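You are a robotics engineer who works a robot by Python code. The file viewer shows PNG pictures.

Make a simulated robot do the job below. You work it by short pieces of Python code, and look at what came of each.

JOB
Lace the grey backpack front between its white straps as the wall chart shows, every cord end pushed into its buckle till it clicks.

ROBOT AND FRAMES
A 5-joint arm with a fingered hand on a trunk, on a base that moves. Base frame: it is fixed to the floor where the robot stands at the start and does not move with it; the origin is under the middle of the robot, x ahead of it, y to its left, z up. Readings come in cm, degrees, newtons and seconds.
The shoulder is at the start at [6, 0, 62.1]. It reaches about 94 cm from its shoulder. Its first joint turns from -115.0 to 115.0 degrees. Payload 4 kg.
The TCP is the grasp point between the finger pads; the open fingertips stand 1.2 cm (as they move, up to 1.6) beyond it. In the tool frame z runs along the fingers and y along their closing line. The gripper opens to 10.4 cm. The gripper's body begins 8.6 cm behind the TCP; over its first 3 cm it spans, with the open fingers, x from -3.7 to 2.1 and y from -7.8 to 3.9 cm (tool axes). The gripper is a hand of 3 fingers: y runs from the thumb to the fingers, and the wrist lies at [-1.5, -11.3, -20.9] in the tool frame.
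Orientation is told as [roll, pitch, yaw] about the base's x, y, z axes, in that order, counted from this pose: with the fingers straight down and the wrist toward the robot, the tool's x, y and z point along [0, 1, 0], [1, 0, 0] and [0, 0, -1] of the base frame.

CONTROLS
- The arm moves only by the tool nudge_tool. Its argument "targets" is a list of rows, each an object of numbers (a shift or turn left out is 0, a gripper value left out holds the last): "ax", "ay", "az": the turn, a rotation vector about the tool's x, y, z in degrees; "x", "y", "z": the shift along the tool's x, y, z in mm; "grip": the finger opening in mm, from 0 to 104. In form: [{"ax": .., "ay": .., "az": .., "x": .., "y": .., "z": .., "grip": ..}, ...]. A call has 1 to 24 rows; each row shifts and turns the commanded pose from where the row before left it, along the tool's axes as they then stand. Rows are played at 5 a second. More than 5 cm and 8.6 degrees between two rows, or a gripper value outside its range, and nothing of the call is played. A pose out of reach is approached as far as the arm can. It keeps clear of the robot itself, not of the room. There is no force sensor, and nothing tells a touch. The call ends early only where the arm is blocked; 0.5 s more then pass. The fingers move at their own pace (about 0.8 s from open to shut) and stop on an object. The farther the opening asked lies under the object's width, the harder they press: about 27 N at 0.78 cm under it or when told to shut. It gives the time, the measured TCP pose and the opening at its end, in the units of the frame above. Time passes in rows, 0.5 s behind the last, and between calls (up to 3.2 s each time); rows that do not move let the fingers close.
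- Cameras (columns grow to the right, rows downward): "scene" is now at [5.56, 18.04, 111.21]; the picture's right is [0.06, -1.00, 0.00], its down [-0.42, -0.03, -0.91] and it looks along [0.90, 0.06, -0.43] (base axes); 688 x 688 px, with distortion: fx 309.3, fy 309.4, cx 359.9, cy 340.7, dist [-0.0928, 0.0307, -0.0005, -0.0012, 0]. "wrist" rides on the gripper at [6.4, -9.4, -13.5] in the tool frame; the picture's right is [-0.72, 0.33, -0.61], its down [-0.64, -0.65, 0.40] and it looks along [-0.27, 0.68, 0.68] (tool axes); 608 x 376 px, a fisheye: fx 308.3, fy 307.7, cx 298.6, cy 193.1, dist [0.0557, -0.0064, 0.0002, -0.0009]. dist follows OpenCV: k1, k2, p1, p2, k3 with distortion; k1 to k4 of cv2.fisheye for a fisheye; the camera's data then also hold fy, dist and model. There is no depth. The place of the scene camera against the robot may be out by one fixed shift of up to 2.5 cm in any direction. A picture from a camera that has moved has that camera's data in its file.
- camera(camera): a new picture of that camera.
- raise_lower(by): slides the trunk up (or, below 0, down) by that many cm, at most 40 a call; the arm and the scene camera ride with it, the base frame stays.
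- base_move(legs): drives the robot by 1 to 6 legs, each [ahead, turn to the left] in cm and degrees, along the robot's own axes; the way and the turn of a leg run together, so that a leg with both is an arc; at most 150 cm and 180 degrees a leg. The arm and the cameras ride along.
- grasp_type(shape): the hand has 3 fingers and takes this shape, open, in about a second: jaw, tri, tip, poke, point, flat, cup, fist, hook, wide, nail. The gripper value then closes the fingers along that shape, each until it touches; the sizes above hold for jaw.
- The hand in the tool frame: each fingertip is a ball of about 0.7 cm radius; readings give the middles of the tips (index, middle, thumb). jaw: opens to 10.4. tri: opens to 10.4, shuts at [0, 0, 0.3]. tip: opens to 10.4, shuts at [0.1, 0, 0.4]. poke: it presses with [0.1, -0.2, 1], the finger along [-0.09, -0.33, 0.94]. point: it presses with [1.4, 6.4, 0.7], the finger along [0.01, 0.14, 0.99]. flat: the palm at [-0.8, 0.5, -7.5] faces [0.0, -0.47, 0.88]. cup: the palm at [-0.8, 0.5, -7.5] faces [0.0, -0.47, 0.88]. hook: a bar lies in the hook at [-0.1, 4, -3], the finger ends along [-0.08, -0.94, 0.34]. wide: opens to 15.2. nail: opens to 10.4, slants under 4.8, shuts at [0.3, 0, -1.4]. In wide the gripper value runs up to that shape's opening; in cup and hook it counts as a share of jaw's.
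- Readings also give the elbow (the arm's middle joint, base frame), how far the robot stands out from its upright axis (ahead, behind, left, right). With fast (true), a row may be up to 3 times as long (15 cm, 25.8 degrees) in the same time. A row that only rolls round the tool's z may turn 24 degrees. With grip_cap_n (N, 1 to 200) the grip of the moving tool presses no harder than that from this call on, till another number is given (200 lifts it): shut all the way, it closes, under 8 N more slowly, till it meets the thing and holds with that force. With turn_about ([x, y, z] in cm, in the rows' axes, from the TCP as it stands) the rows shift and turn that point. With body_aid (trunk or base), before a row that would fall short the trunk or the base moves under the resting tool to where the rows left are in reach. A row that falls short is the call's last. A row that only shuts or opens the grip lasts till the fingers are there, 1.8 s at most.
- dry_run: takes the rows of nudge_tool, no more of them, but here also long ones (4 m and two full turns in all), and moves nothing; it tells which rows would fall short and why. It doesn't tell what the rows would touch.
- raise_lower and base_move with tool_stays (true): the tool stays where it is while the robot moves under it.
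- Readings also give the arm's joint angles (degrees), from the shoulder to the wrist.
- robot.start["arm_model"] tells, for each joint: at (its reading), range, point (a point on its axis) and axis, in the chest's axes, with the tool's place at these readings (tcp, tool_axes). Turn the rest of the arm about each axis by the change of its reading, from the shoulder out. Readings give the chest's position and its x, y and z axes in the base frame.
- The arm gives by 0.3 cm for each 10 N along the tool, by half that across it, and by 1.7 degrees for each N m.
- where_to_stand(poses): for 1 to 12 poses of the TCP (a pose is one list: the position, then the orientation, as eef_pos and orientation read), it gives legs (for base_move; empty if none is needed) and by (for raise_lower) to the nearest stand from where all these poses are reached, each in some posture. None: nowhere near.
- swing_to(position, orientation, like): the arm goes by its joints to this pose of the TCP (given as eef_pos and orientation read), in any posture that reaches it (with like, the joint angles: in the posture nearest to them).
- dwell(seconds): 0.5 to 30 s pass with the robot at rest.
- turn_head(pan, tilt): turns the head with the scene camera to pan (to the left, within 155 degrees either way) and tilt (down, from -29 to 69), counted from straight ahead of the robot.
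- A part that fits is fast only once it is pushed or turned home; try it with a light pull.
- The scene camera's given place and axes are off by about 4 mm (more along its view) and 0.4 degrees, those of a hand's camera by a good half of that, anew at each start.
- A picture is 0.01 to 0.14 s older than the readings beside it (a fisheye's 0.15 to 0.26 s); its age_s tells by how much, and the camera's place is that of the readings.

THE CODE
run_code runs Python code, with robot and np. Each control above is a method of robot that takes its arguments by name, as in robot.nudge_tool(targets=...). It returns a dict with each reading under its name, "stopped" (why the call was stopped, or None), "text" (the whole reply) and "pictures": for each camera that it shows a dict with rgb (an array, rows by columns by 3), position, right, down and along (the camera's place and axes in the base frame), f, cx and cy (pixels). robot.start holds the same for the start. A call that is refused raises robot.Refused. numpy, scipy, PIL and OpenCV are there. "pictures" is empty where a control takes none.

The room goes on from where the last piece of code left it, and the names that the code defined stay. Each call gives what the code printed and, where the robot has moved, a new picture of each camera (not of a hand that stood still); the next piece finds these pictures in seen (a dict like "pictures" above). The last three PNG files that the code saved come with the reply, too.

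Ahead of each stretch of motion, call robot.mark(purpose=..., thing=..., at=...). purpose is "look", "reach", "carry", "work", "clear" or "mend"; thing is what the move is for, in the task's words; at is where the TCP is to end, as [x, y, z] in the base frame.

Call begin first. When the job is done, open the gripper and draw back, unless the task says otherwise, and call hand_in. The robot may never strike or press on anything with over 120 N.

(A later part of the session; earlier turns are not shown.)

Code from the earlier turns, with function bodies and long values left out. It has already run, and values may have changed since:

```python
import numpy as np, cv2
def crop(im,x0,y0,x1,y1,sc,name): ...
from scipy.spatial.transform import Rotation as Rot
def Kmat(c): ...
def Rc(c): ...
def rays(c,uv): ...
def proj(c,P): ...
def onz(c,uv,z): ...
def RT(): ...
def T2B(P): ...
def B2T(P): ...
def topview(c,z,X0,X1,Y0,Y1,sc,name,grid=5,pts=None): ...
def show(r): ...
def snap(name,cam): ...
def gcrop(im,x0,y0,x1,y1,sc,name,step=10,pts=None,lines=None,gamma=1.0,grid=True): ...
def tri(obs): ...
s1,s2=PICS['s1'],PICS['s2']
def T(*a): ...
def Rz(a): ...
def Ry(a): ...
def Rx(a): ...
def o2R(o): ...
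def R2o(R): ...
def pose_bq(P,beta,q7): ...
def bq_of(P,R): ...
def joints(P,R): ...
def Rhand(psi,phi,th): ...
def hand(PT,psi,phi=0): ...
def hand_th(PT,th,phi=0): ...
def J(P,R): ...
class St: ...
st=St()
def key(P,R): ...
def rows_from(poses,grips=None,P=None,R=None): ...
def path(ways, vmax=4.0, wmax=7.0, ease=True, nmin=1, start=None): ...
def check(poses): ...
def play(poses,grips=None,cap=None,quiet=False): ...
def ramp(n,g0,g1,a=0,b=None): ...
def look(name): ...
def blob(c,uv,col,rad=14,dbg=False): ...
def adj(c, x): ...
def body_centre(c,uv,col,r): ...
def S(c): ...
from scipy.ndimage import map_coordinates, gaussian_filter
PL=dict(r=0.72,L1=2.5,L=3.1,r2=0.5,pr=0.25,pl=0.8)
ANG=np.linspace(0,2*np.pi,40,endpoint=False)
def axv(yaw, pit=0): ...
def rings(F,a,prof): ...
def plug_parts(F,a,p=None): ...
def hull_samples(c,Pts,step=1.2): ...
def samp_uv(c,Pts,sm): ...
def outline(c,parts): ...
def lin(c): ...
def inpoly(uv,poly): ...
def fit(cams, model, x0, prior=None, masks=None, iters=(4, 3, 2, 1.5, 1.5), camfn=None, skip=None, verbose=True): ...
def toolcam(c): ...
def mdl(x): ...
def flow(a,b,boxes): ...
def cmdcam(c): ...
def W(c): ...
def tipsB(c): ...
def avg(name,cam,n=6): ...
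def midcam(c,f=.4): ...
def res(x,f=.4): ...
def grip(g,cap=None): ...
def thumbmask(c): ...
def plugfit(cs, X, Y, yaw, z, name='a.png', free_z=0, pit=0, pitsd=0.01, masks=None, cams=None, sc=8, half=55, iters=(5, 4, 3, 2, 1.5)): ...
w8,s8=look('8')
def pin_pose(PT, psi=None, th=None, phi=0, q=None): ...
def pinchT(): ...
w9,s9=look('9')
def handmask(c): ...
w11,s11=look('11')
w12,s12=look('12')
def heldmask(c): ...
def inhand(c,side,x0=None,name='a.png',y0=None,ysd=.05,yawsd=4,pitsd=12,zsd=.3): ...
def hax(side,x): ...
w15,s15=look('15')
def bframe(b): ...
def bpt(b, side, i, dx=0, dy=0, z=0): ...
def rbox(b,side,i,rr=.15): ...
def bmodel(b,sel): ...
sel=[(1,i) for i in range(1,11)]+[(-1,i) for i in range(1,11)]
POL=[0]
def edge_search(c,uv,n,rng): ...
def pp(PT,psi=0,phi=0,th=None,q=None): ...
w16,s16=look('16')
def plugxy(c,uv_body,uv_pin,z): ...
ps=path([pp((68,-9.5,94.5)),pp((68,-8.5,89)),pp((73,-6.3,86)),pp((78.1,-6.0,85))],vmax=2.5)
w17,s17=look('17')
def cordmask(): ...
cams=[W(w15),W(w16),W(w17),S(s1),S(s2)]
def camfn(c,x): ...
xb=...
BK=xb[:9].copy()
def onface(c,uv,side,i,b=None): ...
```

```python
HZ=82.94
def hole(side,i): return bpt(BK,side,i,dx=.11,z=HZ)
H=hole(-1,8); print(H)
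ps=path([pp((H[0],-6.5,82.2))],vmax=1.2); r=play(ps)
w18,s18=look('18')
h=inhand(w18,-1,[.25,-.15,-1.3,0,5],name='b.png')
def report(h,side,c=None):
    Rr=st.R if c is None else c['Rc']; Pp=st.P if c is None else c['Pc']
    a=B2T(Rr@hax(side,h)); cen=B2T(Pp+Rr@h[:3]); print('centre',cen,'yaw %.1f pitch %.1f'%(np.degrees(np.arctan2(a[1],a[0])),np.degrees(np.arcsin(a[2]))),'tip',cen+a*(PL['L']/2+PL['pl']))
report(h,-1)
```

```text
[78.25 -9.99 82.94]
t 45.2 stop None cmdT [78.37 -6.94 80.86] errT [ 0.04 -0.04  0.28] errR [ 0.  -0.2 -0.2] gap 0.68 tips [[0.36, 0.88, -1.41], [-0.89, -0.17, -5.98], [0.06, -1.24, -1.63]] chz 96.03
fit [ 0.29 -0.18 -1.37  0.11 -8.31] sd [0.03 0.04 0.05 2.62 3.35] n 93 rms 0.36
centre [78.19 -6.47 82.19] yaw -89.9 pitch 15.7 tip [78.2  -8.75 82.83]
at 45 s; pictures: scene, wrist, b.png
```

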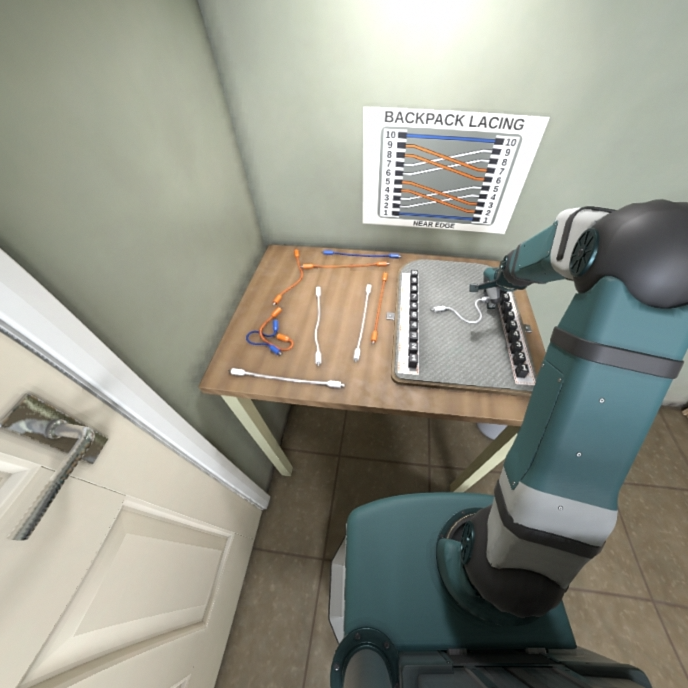

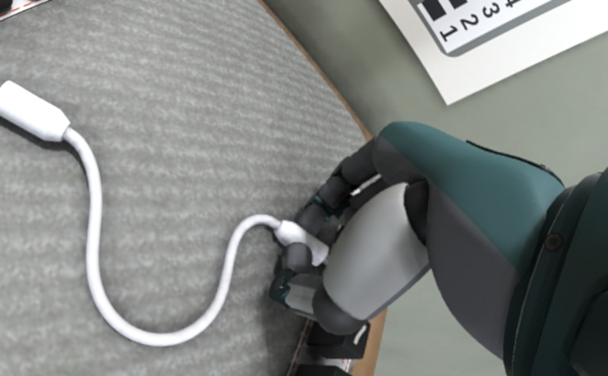

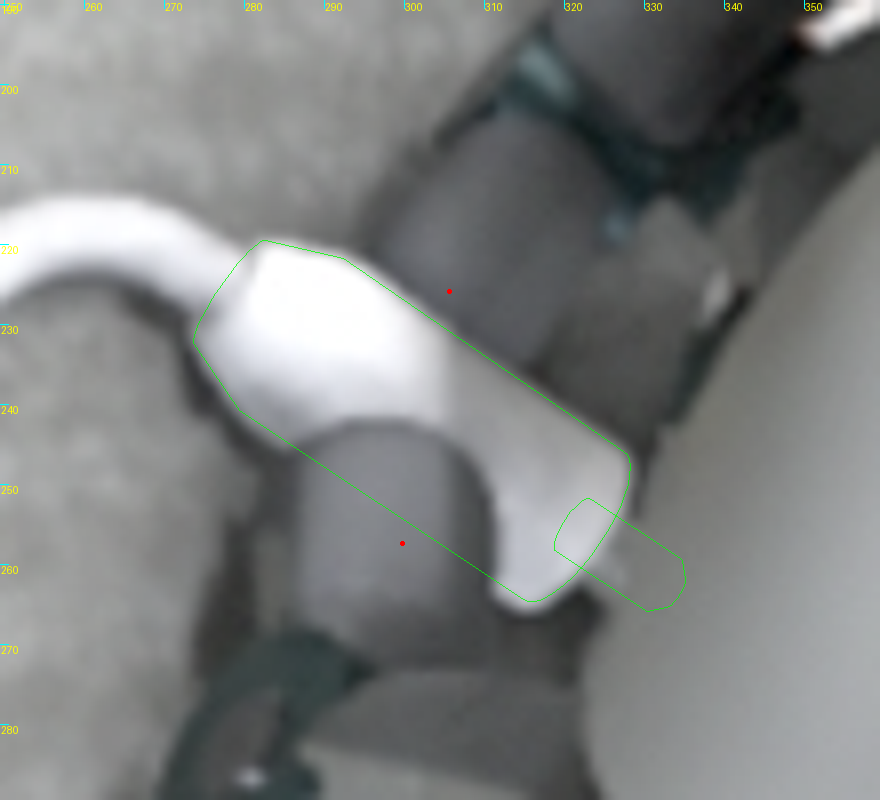

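```python
r=play([pp((H[0],-6.5,82.3))],[17])
w19,s19=look('19')
pf=plugfit([w19],78.2,-6.5,-90,82.2,name='a.png',masks=[heldmask(w19)])
r=grip(0,cap=25)
w20,s20=look('20')
h=inhand(w20,-1,[.25,-.15,-1.3,0,7.4],name='b.png',pitsd=1); report(h,-1)
```

```text
t 45.9 stop None cmdT [78.37 -6.94 80.96] errT [0.06 0.07 0.18] errR [ 0.2 -0.2  0.1] gap 1.31 tips [[0.35, 1.22, -1.41], [-0.89, -0.17, -5.98], [0.08, -1.56, -1.49]] chz 96.01
fit [ 78.36  -6.74 -80.5   82.2    0.  ] sd [0.01 0.02 0.79 0.   0.01] n 85 rms 0.37
t 48.1 stop None cmdT [78.37 -6.94 80.96] errT [0.04 0.03 0.18] errR [ 0. -0.  0.] gap 0.75 tips [[0.42, 0.98, -1.37], [-0.94, -0.35, -5.2], [0.26, -1.11, -1.62]] chz 96.02
fit [ 0.3  -0.06 -1.45  5.11  6.42] sd [0.03 0.05 0.06 1.05 0.94] n 89 rms 0.45
centre [78.31 -6.45 82.36] yaw -84.9 pitch 1.0 tip [78.52 -8.8  82.4 ]
at 48 s; pictures: scene, wrist, a.png, b.png
```

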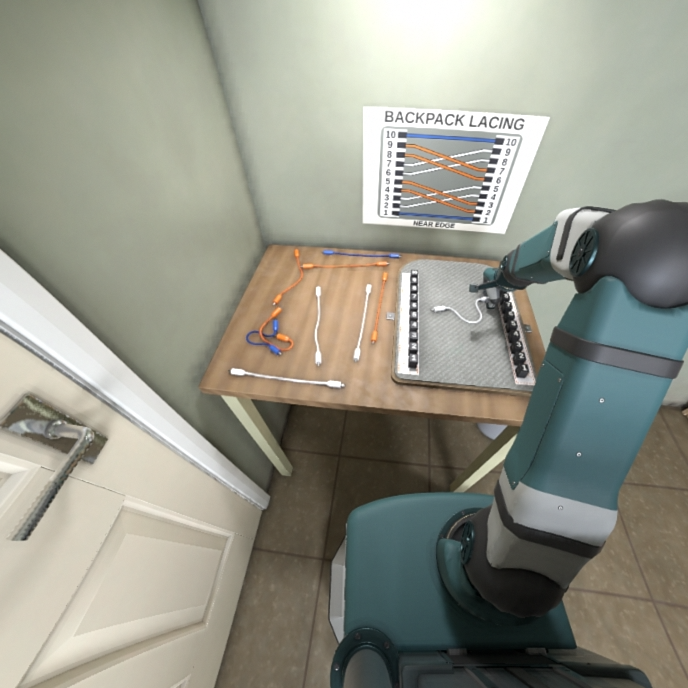

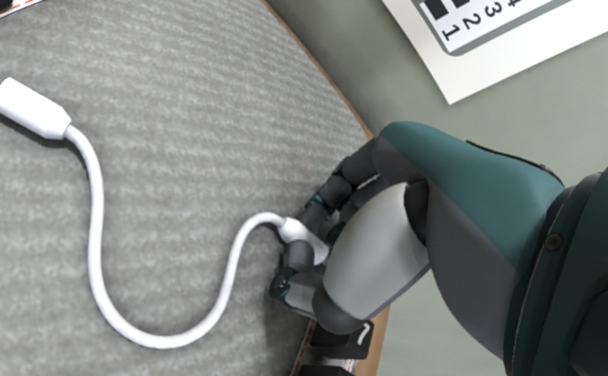

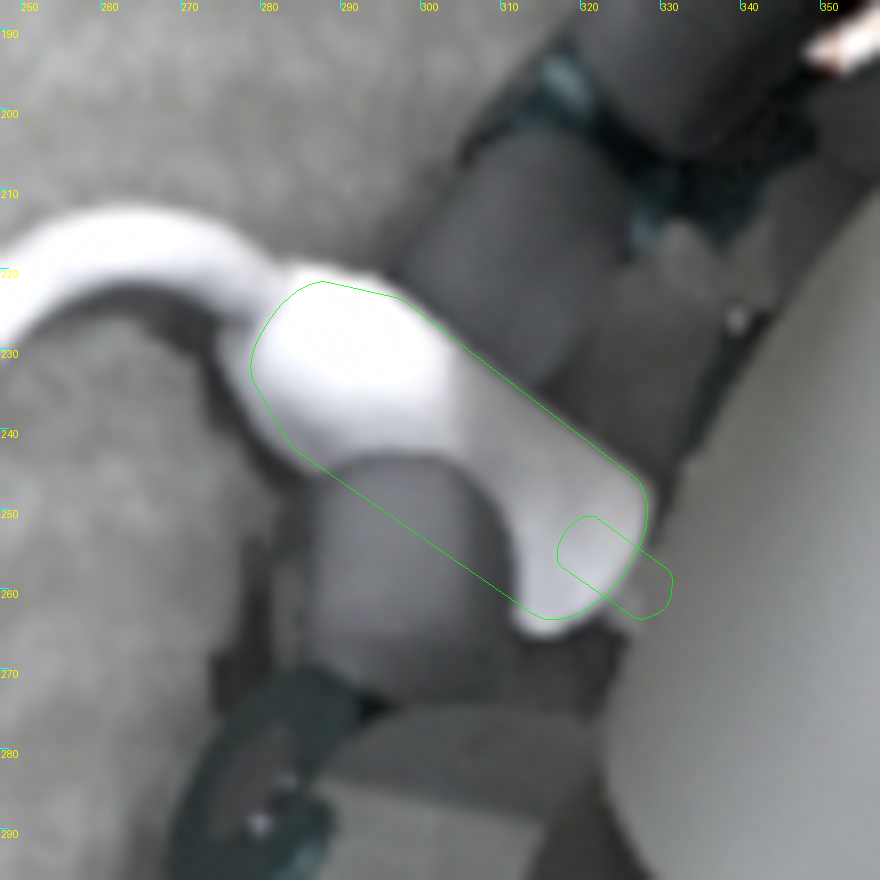

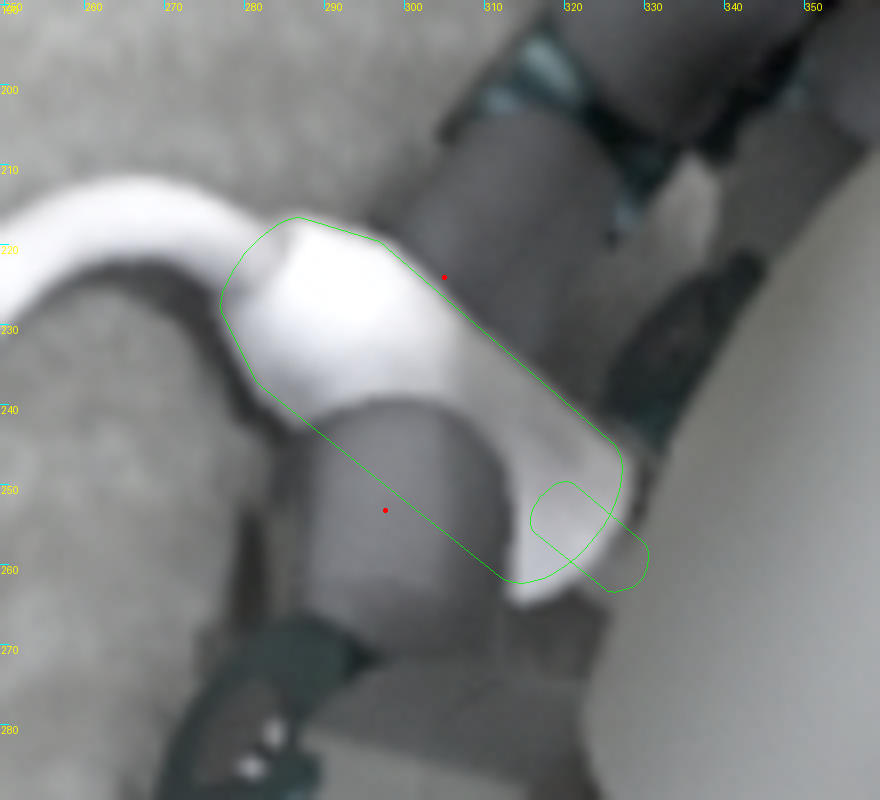

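```python
def m9(x):
    p=dict(PL); p.update(r=x[3],L1=x[4],L=x[5],r2=x[6]); return plug_parts(T2B([x[0],x[1],80.52])+axv(x[2])*x[5]/2,axv(x[2]),p)
xx=fit([W(w9)],m9,[84.8,32.27,-82,.62,2.42,2.95,.42],masks=[heldmask(w9)],iters=(3,2,1.5))
a=gcrop(w9['rgb'],260,200,350,280,9,None,grid=False,lines=outline(W(w9),m9(xx)),gamma=.7); a.save('a.png')
for c,(X,Y,a_) in ((w9,(77.5,39,12)),(w8,(77.5,39,12)),(w9,(88.2,44.3,99))):
    fit([W(c)],m9,[X,Y,a_,.62,2.42,2.95,.42],iters=(5,4,3,2,1.5))
```

```text
fit [ 84.78  32.24 -83.24   0.68   2.38   2.92   0.47] sd [0.01 0.01 0.47 0.01 0.06 0.03 0.03] n 110 rms 0.22
fit [77.5  39.14 11.78  0.63  2.46  2.95  0.44] sd [0.01 0.   0.23 0.   0.04 0.02 0.02] n 174 rms 0.27
fit [77.41 39.1  11.83  0.62  2.47  3.02  0.41] sd [0.01 0.01 0.33 0.01 0.06 0.03 0.03] n 134 rms 0.24
fit [88.34 44.65 99.05  0.64  2.33  2.74  0.52] sd [0.01 0.02 0.72 0.01 0.13 0.04 0.04] n 107 rms 0.27
at 48 s; pictures: a.png
```

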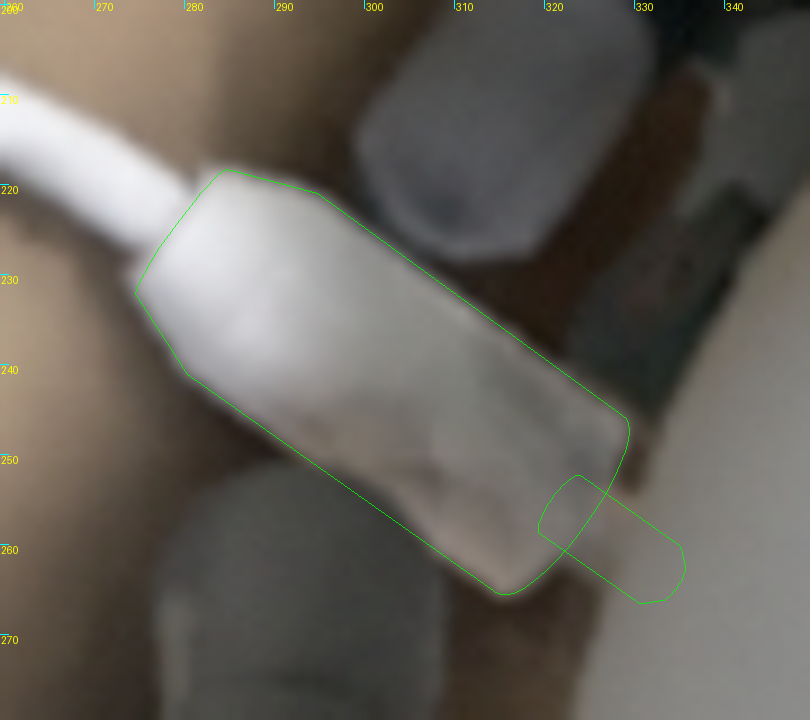

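```python
PL.update(r=.66,L1=2.43,L=2.97,r2=.46)
for c,p0 in ((w11,-10),(w12,-10),(w17,-10),(w18,-5),(w19,0),(w20,0)):
    h=inhand(c,-1,[.25,-.15,-1.35,0,p0],name='b.png' if c is w20 else None,pitsd=30,yawsd=10,zsd=1,y0=-.1 if c is not w19 else -.15); report(h,-1,c)
```

```text
fit [ 0.25 -0.07 -1.42  2.7  -2.26] sd [0.03 0.04 0.06 2.14 2.81] n 92 rms 0.25
centre [84.77 32.27 80.6 ] yaw -77.5 pitch -7.7 tip [85.28 29.96 80.28]
fit [ 0.23 -0.09 -1.31  1.96 -8.52] sd [0.03 0.04 0.05 2.71 3.62] n 91 rms 0.22
centre [84.63 32.49 82.93] yaw -78.0 pitch -1.5 tip [85.12 30.16 82.86]
fit [  0.19  -0.08  -1.17  -3.92 -16.35] sd [0.03 0.04 0.05 1.79 2.21] n 97 rms 0.27
centre [78.14 -6.1  84.8 ] yaw -94.1 pitch 23.4 tip [77.98 -8.28 85.75]
fit [ 0.2  -0.09 -1.23  3.71 -2.37] sd [0.03 0.04 0.06 2.12 2.7 ] n 93 rms 0.26
centre [78.28 -6.58 82.06] yaw -86.2 pitch 9.8 tip [78.43 -8.92 82.47]
fit [ 0.19 -0.13 -1.33  4.2   1.28] sd [0.03 0.05 0.06 1.54 2.04] n 94 rms 0.27
centre [78.24 -6.57 82.26] yaw -85.8 pitch 6.1 tip [78.41 -8.94 82.51]
fit [ 0.26 -0.1  -1.44  3.64  5.91] sd [0.03 0.05 0.06 1.4  1.64] n 91 rms 0.24
centre [78.28 -6.49 82.36] yaw -86.4 pitch 1.5 tip [78.43 -8.87 82.42]
at 48 s; pictures: b.png
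```

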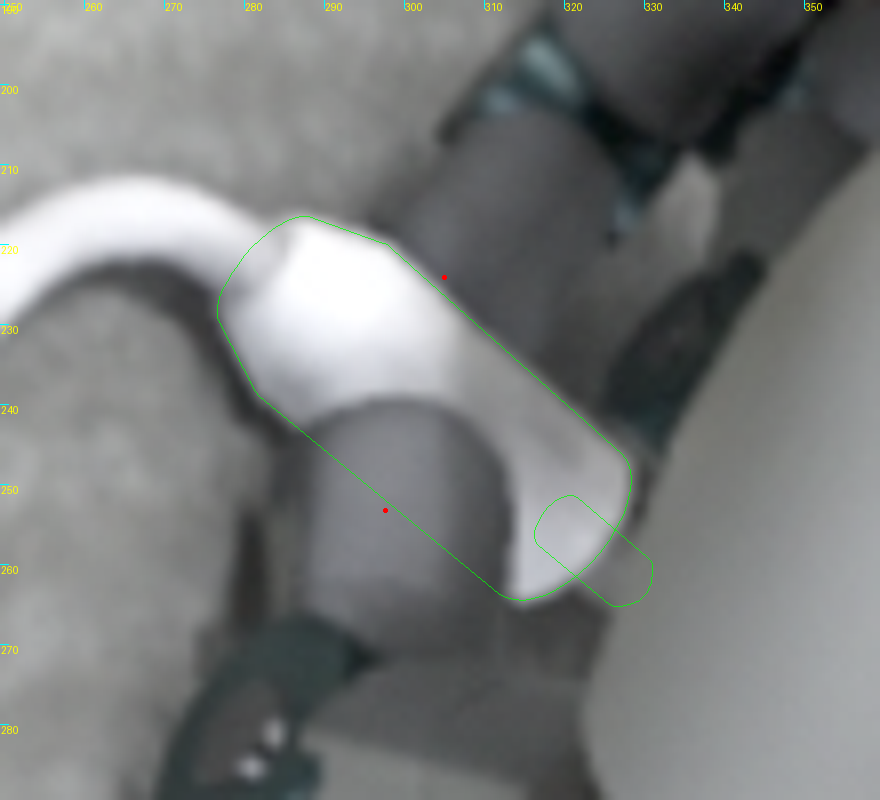

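```python
def tipq(h,side): return h[:3]+hax(side,h)*(PL['L']/2+PL['pl'])
robot.mark(purpose='work',thing='white cord end into right buckle 8',at=T2B(H+[0,1.1,-1.3]).round(1).tolist())
psi=-2
ps=path([pp(H+[0,.8,0],psi=psi,q=tipq(h,-1)),pp(H+[0,.4,0],psi=psi,q=tipq(h,-1))],vmax=.8,ease=False); r=play(ps)
w21,s21=look('21')
h=inhand(w21,-1,h,name='b.png',pitsd=10,yawsd=5,zsd=1,y0=-.1); report(h,-1)
def ringpts(side,i,r=.42):
    Hh=hole(side,i); return T2B(Hh+r*np.c_[np.cos(ANG),0*ANG,np.sin(ANG)])
def ringlines(c,side,rows): return [np.r_[proj(c,ringpts(side,i)),proj(c,ringpts(side,i))[:1]].tolist() for i in rows]
gcrop(w21['rgb'],270,290,400,376,8,'a.png',grid=False,gamma=.5,lines=outline(W(w21),bmodel(BK,[(-1,i) for i in range(5,8)]))+ringlines(W(w21),-1,[6,7]))
```

```text
t 48.9 stop None cmdT [78.27 -7.63 81.51] errT [ 0.02 -0.05  0.22] errR [ 0.05  0.1  -0.1 ] gap 0.65 tips [[0.42, 0.98, -1.37], [-0.83, -0.32, -5.84], [0.3, -1.05, -1.55]] chz 96.01
fit [ 0.29 -0.1  -1.38  4.65  5.55] sd [0.03 0.05 0.06 1.31 1.56] n 92 rms 0.21
centre [78.19 -7.19 82.85] yaw -87.4 pitch 0.9 tip [78.3  -9.57 82.89]
at 49 s; pictures: scene, wrist, b.png, a.png
```

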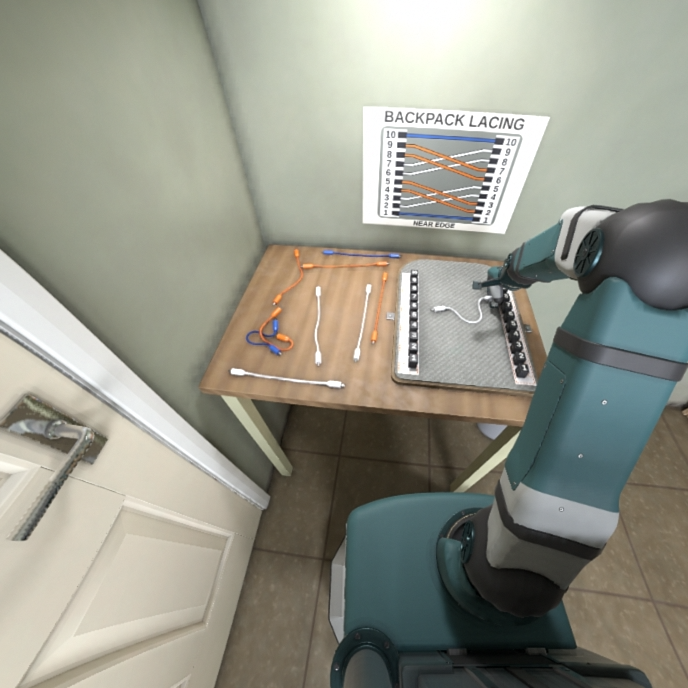

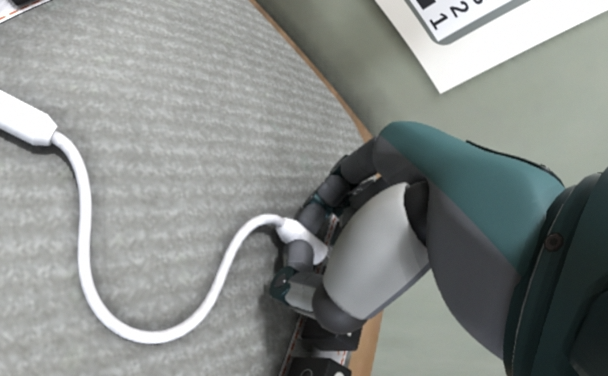

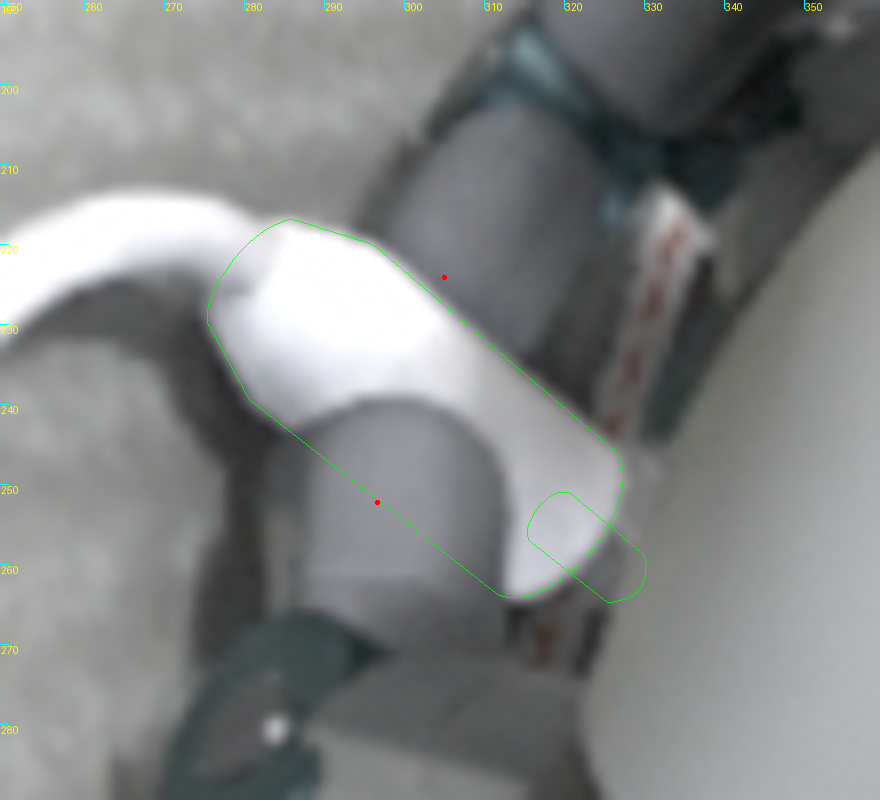

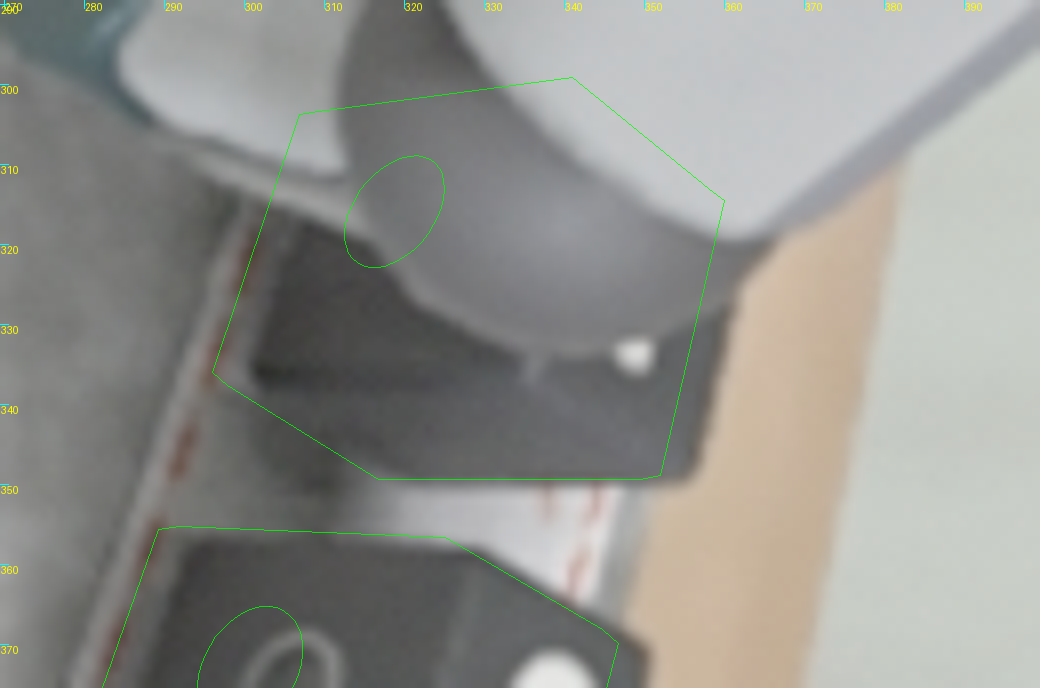

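```python
def shifted(c,d):
    o=dict(c); o['position']=c['position']+T2B(d); return o
def locate(c,side=None,rows=None,masks=None,name='a.png',verbose=True,box=None):
    # true hand position minus commanded (table frame), from the buckles in the wrist picture
    cw=W(c); ss=[]
    for sd_,i in sel:
        if (side and sd_!=side) or (rows and i not in rows): continue
        u=proj(cw,T2B(bpt(BK,sd_,i,0,-1,83)))[0]
        if -15<u[0]<620 and -15<u[1]<395: ss.append((sd_,i))
    parts=bmodel(BK,ss); POL[0]=1
    try: d=fit([cw],lambda x:parts,np.zeros(3),prior=lambda x:x/.15,masks=[handmask(c)+(masks or [])],iters=(5,4,2,1.5),camfn=shifted,verbose=verbose)
    finally: POL[0]=0
    if name:
        cs=shifted(cw,d); L=outline(cs,parts)
        for sd_,i in ss: L+=ringlines(cs,sd_,[i],)
        u=np.vstack([np.array(l) for l in L]); x0_,y0_=np.maximum(u.min(0)-15,0).astype(int); x1_,y1_=np.minimum(u.max(0)+15,[608,376]).astype(int)
        if box: x0_,y0_,x1_,y1_=box
        gcrop(c['rgb'],x0_,y0_,x1_,y1_,min(1000/(x1_-x0_),900/(y1_-y0_)),name,grid=False,gamma=.6,lines=L,step=20)
    return d
w22,s22=look('22')
print(flow(w21,w22,[(160,333),(55,135),(339,368),(440,60)]))
for c in (w17,w18,w19,w20,w21): print(locate(c,side=-1,name=None,verbose=False),B2T(c['Pm']-c['Pc']))
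d=locate(w22,side=-1,box=(270,200,400,376))
```

```text
[[-0.03 -0.01]
 [ 0.14  0.16]
 [-0.07  0.02]
 [-0.37 -0.27]]
[ 0.1  -0.16 -0.22] [-0.01  0.08  0.15]
[ 0.08 -0.13  0.12] [ 0.04 -0.04  0.28]
[ 0.08 -0.06 -0.03] [0.06 0.07 0.18]
[ 0.07 -0.08 -0.16] [0.04 0.03 0.18]
[ 0.07 -0.05  0.06] [ 0.02 -0.05  0.22]
fit [ 0.07 -0.06  0.04] sd [0.02 0.05 0.06] n 176 rms 0.28
at 49 s; pictures: a.png
```

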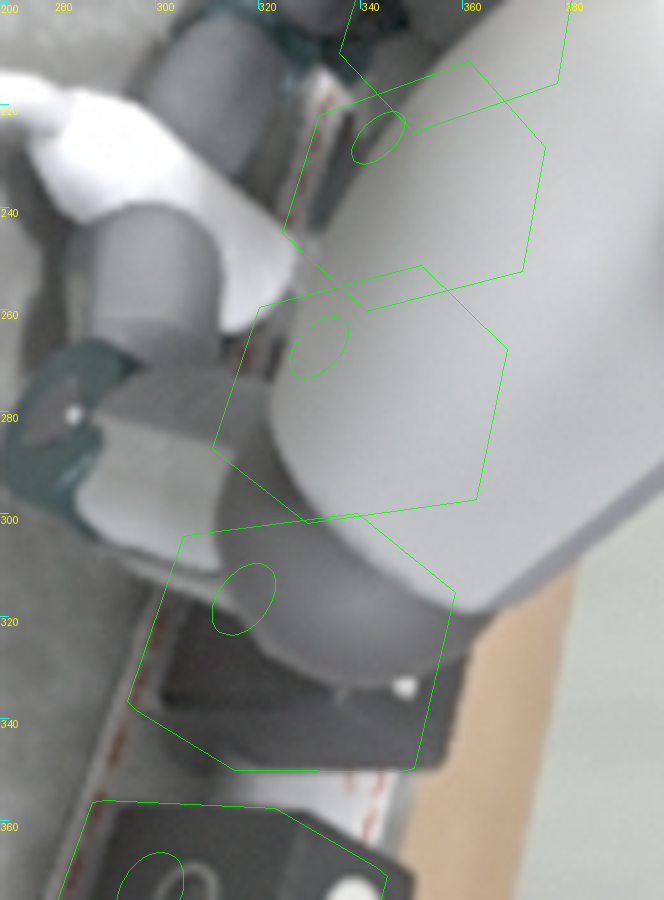

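```python
def coarse(c,parts,masks,R_=9,pol=1):
    im=lin(c).mean(2); im=np.log(im+.05); gy,gx=np.gradient(gaussian_filter(im,1.)); U=[];N=[]; ol=outline(c,parts)
    for pi,Pts in enumerate(parts):
        sm=hull_samples(c,Pts); uv=samp_uv(c,Pts,sm); ok=(uv[:,0]>3)&(uv[:,0]<604)&(uv[:,1]>3)&(uv[:,1]<372)
        if not ok.any(): continue
        for pj,o in enumerate(ol):
            if pj!=pi and np.linalg.norm(np.mean(o,0)-uv.mean(0))<80: ok&=inpoly(uv,o)<-.7
        for m in masks: ok&=inpoly(uv,m)<-5
        U.append(uv[ok]); N.append(sm[ok,3:5])
    U=np.vstack(U); N=np.vstack(N); best=(-1e9,)
    for du in np.arange(-R_,R_+.1,.5):
        for dv in np.arange(-R_,R_+.1,.5):
            co=[U[:,1]+dv,U[:,0]+du]; g=map_coordinates(gx,co,order=1)*N[:,0]+map_coordinates(gy,co,order=1)*N[:,1]
            sc=np.clip(g*pol if pol else abs(g),-.05,.12).sum()
            if sc>best[0]: best=(sc,du,dv)
    return np.array(best[1:]),U.mean(0)
def locate(c,side=None,rows=None,masks=None,name='a.png',verbose=True,box=None):
    cw=W(c); ss=[]
    for sd_,i in sel:
        if (side and sd_!=side) or (rows and i not in rows): continue
        u=proj(cw,T2B(bpt(BK,sd_,i,0,-1,83)))[0]
        if -15<u[0]<620 and -15<u[1]<395: ss.append((sd_,i))
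    parts=bmodel(BK,ss); mk=[m for m in handmask(c)]+(masks or [])
    du,um=coarse(cw,parts,mk); p=onz(cw,[um,um+du],83); dirv=rays(cw,um)[0]; d0=p[0]-p[1]; d0=B2T(d0-dirv*(d0@dirv))
    POL[0]=1
    try: d=fit([cw],lambda x:parts,d0,prior=lambda x:x/.2,masks=[mk],iters=(2,1.5,1.5),camfn=shifted,verbose=verbose)
    finally: POL[0]=0
    if name:
        cs=shifted(cw,d); L=outline(cs,parts)
        for sd_,i in ss: L+=ringlines(cs,sd_,[i],)
        u=np.vstack([np.array(l) for l in L]); x0_,y0_=np.maximum(u.min(0)-15,0).astype(int); x1_,y1_=np.minimum(u.max(0)+15,[608,376]).astype(int)
        if box: x0_,y0_,x1_,y1_=box
        gcrop(c['rgb'],x0_,y0_,x1_,y1_,min(1000/(x1_-x0_),900/(y1_-y0_)),name,grid=False,gamma=.6,lines=L,step=20)
    return d
for c in (w16,w17,w18,w19,w20,w21): print(locate(c,side=-1,name='b.png' if c is w20 else None,verbose=False,box=(270,200,400,376)),B2T(c['Pm']-c['Pc']),Rot.from_matrix(c['Rm']@c['Rc'].T).as_rotvec(degrees=True))
d=locate(w22,side=-1,box=(270,200,400,376))
r=robot.dry_run(targets=[{'x':0}]); print(r['text'], st.P+w22['tips']@st.R.T)
```

```text
[ 0.03 -0.03 -0.04] [-0.13 -0.06  0.03] [-0.  -0.1  0.1]
[ 0.1  -0.18 -0.24] [-0.01  0.08  0.15] [-0.13  0.02  0.1 ]
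[ 0.08 -0.13  0.12] [ 0.04 -0.04  0.28] [-0.02 -0.2  -0.2 ]
[ 0.08 -0.07 -0.03] [0.06 0.07 0.18] [ 0.18 -0.22  0.1 ]
[ 0.08 -0.09 -0.18] [0.04 0.03 0.18] [ 0. -0.  0.]
[ 0.02  0.09 -0.23] [ 0.02 -0.05  0.22] [ 0.06  0.09 -0.1 ]
fit [ 0.02  0.08 -0.24] sd [0.02 0.05 0.05] n 163 rms 0.2
every row is in reach
fingertips at the last pose, as now bent (base frame): [[77.9, -16.3, 83.0], [76.5, -16.9, 87.5], [75.8, -16.1, 83.2]] [[ 77.9  -16.29  82.83]
 [ 76.5  -16.83  87.41]
 [ 75.88 -16.08  83.02]]
at 49 s; pictures: scene, wrist, b.png, a.png
```

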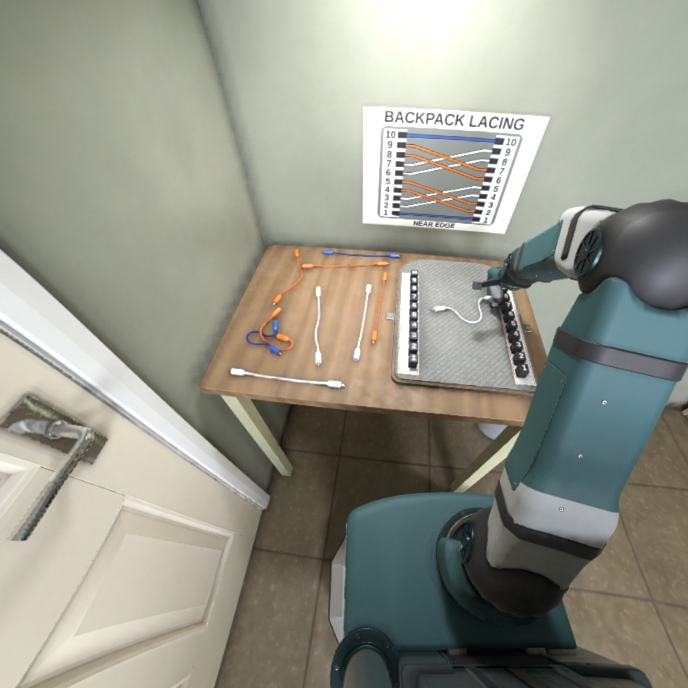

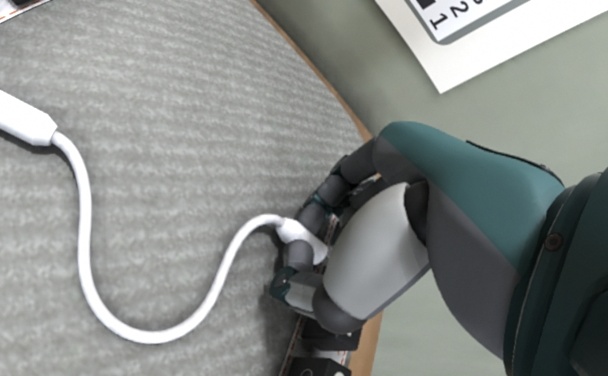

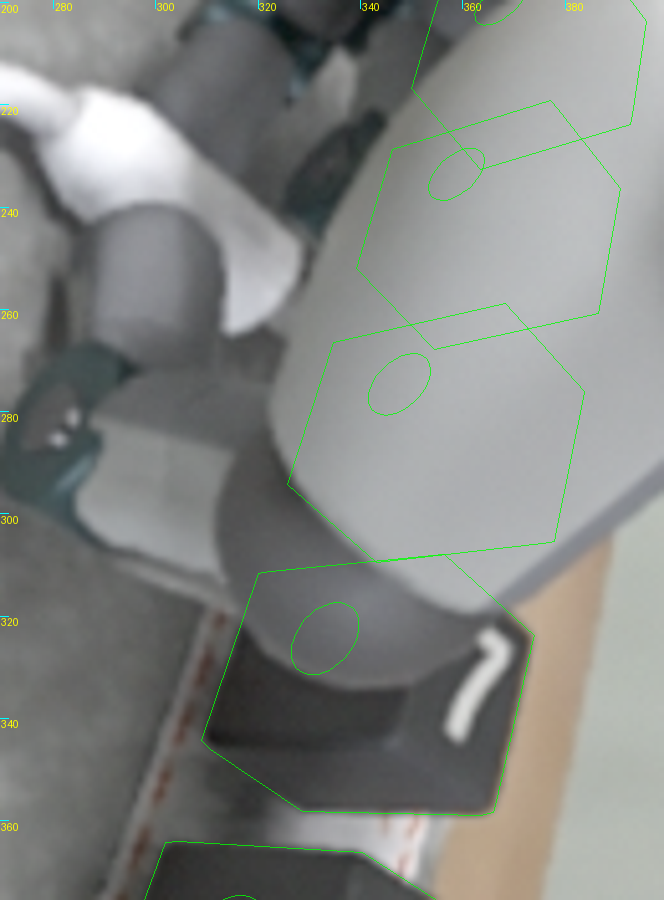

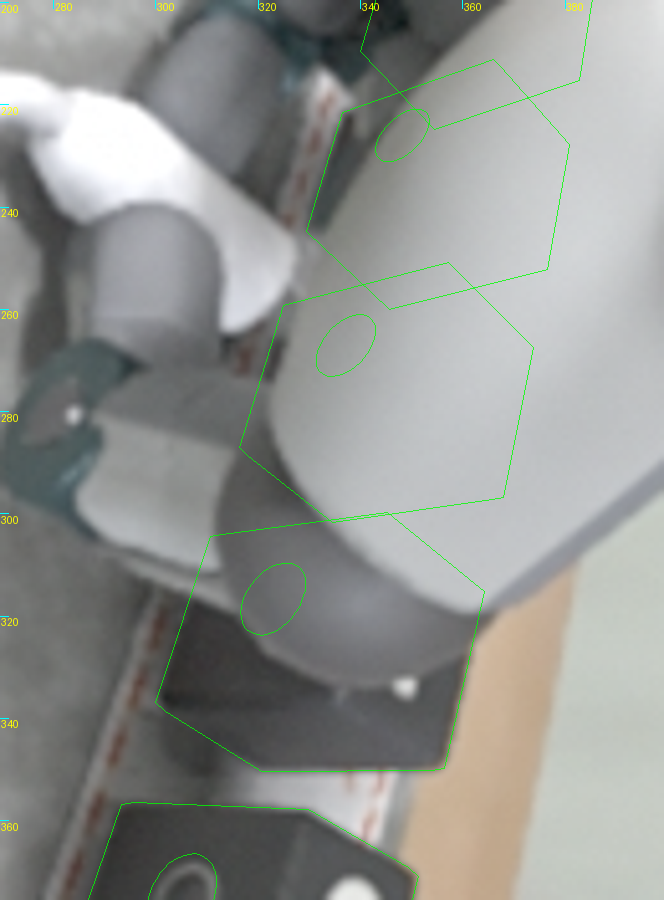

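```python
q=tipq(h,-1)
ps=[pp(H+[0,y,.08],psi=psi,q=q) for y in (.1,-.2,-.55)]; r=play(ps)
w23,s23=look('23')
h2=inhand(w23,-1,h,name='b.png',pitsd=10,yawsd=5,zsd=1,y0=-.1); report(h2,-1)
d=locate(w23,side=-1,box=(270,200,400,376))
```

```text
t 50.0 stop None cmdT [78.23 -8.62 81.63] errT [-0.05  0.26  0.23] errR [ 0.03 -0.    0.1 ] gap 0.68 tips [[0.34, 0.91, -1.3], [-0.83, -0.32, -5.84], [0.41, -1.14, -1.6]] chz 95.92
fit [ 0.4  -0.1  -1.37  2.86  1.65] sd [0.03 0.05 0.06 1.6  2.04] n 96 rms 0.27
centre [78.14 -8.05 82.94] yaw -89.1 pitch 5.5 tip [ 78.18 -10.42  83.16]
fit [ 0.03  0.13 -0.12] sd [0.02 0.04 0.04] n 186 rms 0.24
at 50 s; pictures: scene, wrist, b.png, a.png
```

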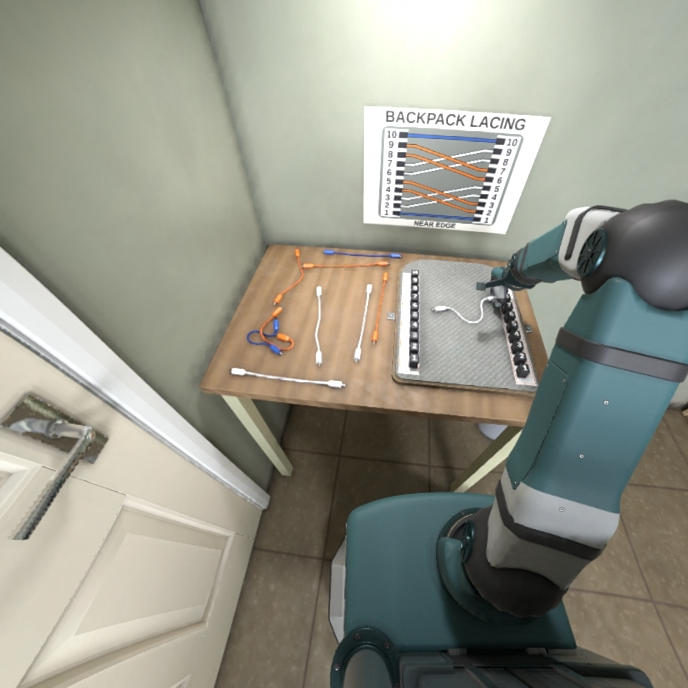

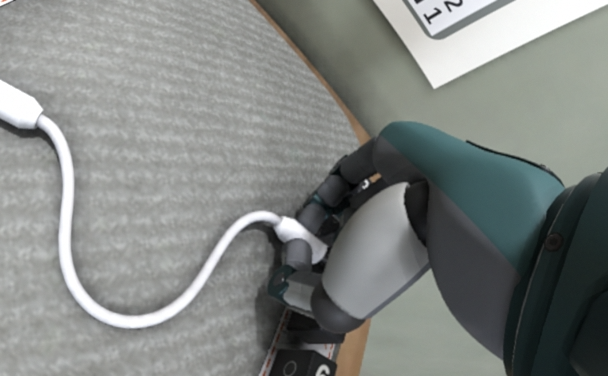

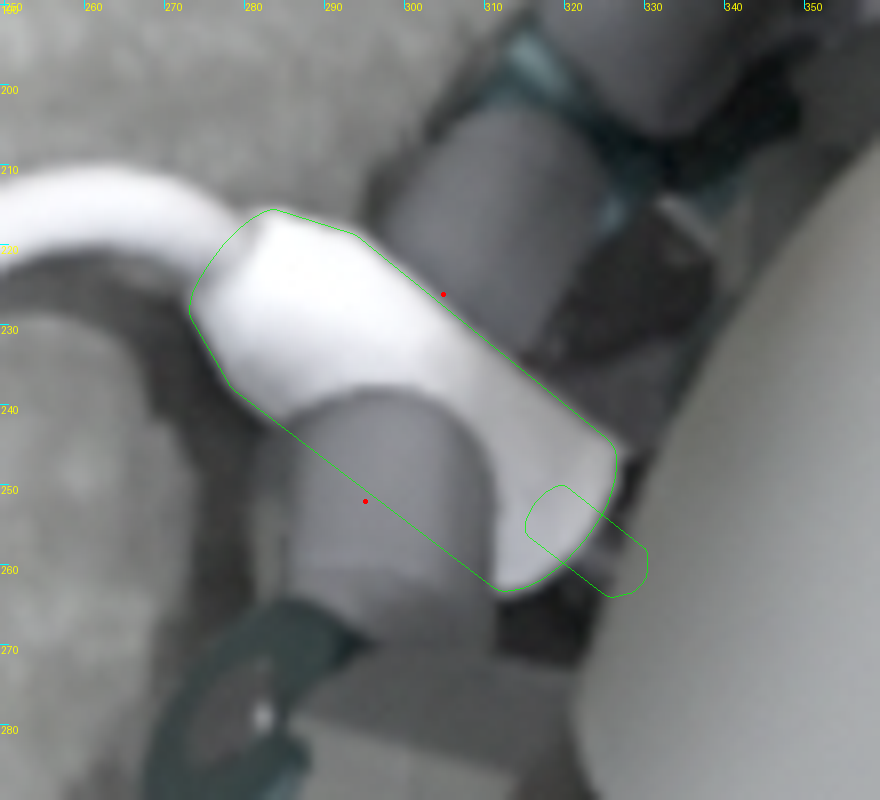

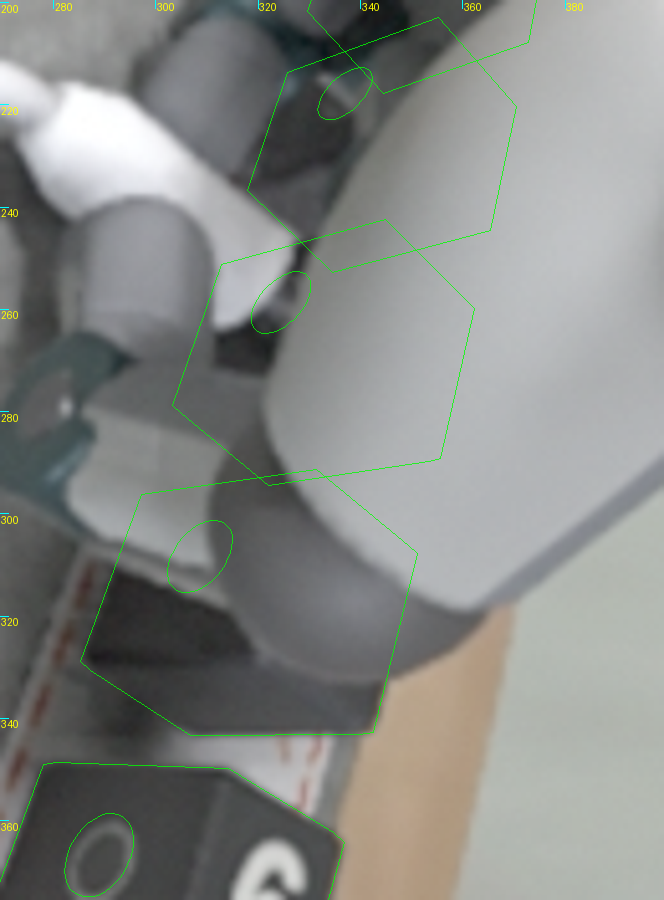

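```python
ps=[pp(H+[0,y,.05],psi=psi,q=q) for y in (-.8,-1.05)]; r=play(ps)
w24,s24=look('24')
h2=inhand(w24,-1,h,name='b.png',pitsd=10,yawsd=5,zsd=1,y0=-.1); report(h2,-1)
d=locate(w24,side=-1,box=(270,200,400,376))
```

```text
t 50.7 stop None cmdT [78.23 -9.12 81.58] errT [0.03 0.1  0.31] errR [-0.23 -0.19  0.2 ] gap 0.68 tips [[0.34, 0.91, -1.3], [-0.92, -0.34, -5.88], [0.41, -1.14, -1.6]] chz 95.92
fit [ 0.45 -0.11 -1.41  1.26  6.58] sd [0.03 0.05 0.06 1.54 1.79] n 98 rms 0.24
centre [78.14 -8.49 82.93] yaw -90.8 pitch 0.9 tip [ 78.11 -10.88  82.96]
fit [ 0.09 -0.    0.01] sd [0.02 0.03 0.04] n 179 rms 0.23
at 51 s; pictures: scene, wrist, b.png, a.png
```

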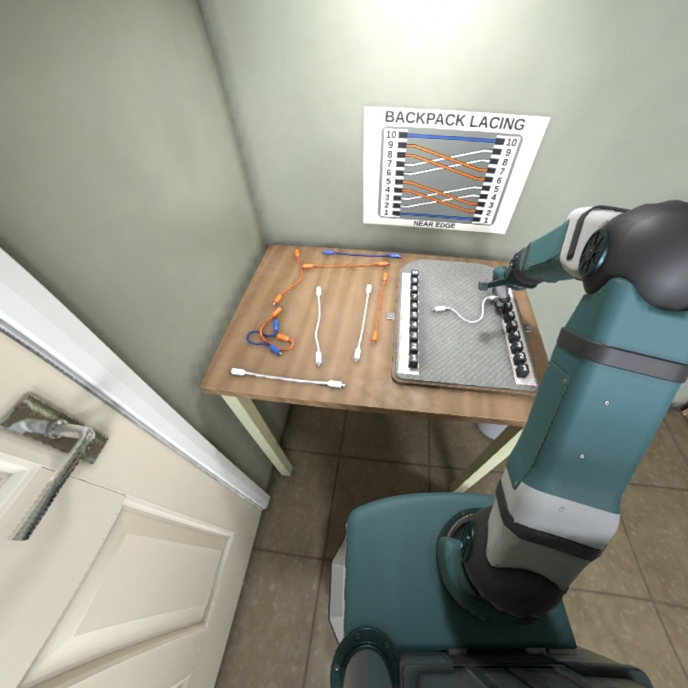

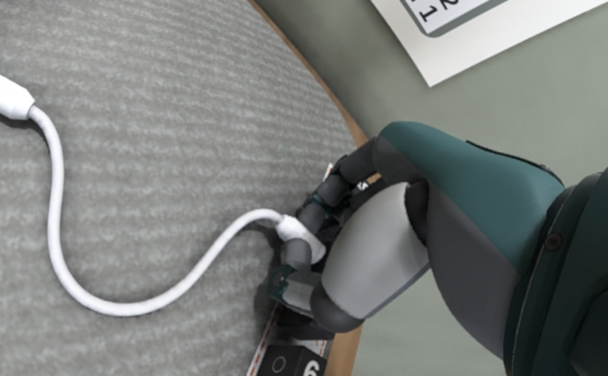

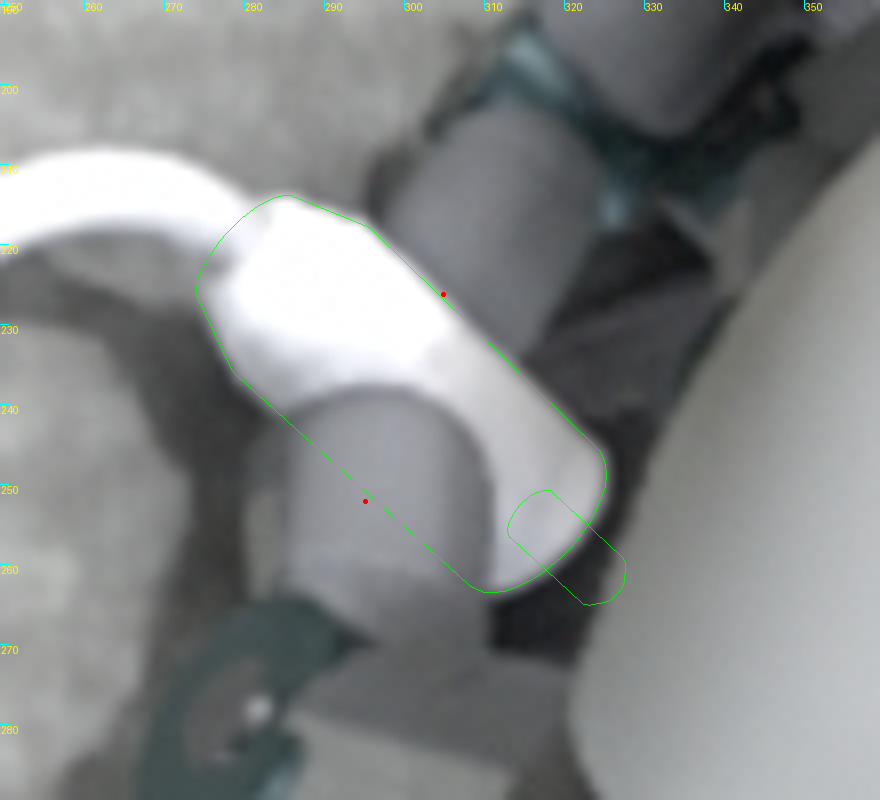

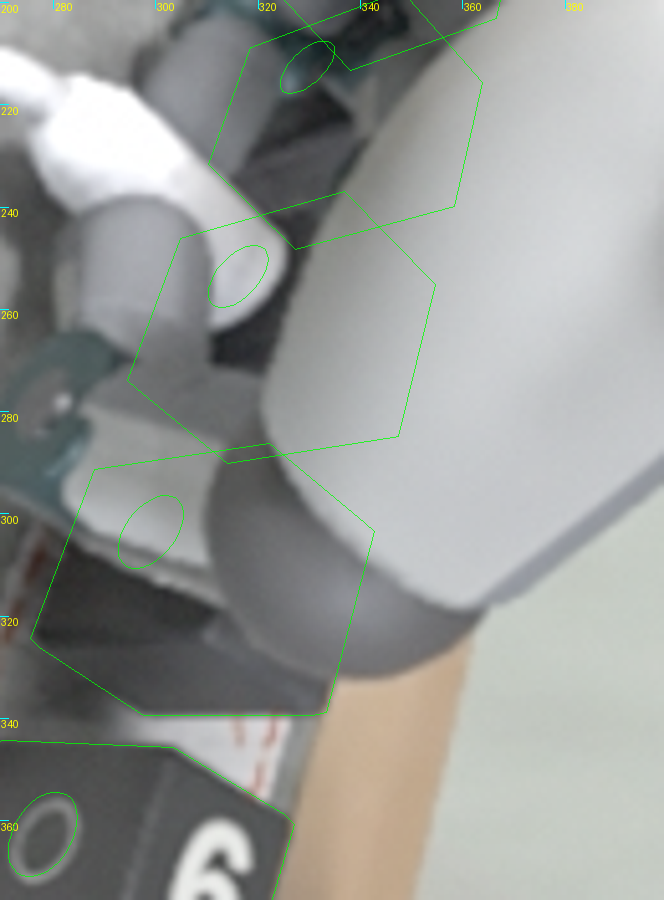

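```python
ps=[pp(H+[0,y,.02],psi=psi,q=q) for y in (-.85,-.6,-.35)]; r=play(ps,cap=5)
w25,s25=look('25')
h2=inhand(w25,-1,h2-[.5,0,0,0,0],name='b.png',pitsd=10,yawsd=5,zsd=1,y0=-.1); report(h2,-1)
d=locate(w25,side=-1,box=(270,200,400,376))
```

```text
t 51.8 stop None cmdT [78.23 -8.41 81.57] errT [ 0.02 -0.16  0.34] errR [-0.12 -0.2  -0.1 ] gap 0.75 tips [[0.31, 1.01, -1.37], [-0.86, -0.2, -5.93], [0.2, -1.33, -1.62]] chz 96.0
fit [ 0.17 -0.1  -1.31  3.47  3.97] sd [0.03 0.05 0.06 1.58 1.96] n 88 rms 0.3
centre [78.13 -8.08 82.85] yaw -88.5 pitch 3.0 tip [ 78.19 -10.46  82.97]
fit [ 0.01 -0.37  0.09] sd [0.02 0.04 0.04] n 178 rms 0.28
at 52 s; pictures: scene, wrist, b.png, a.png
```

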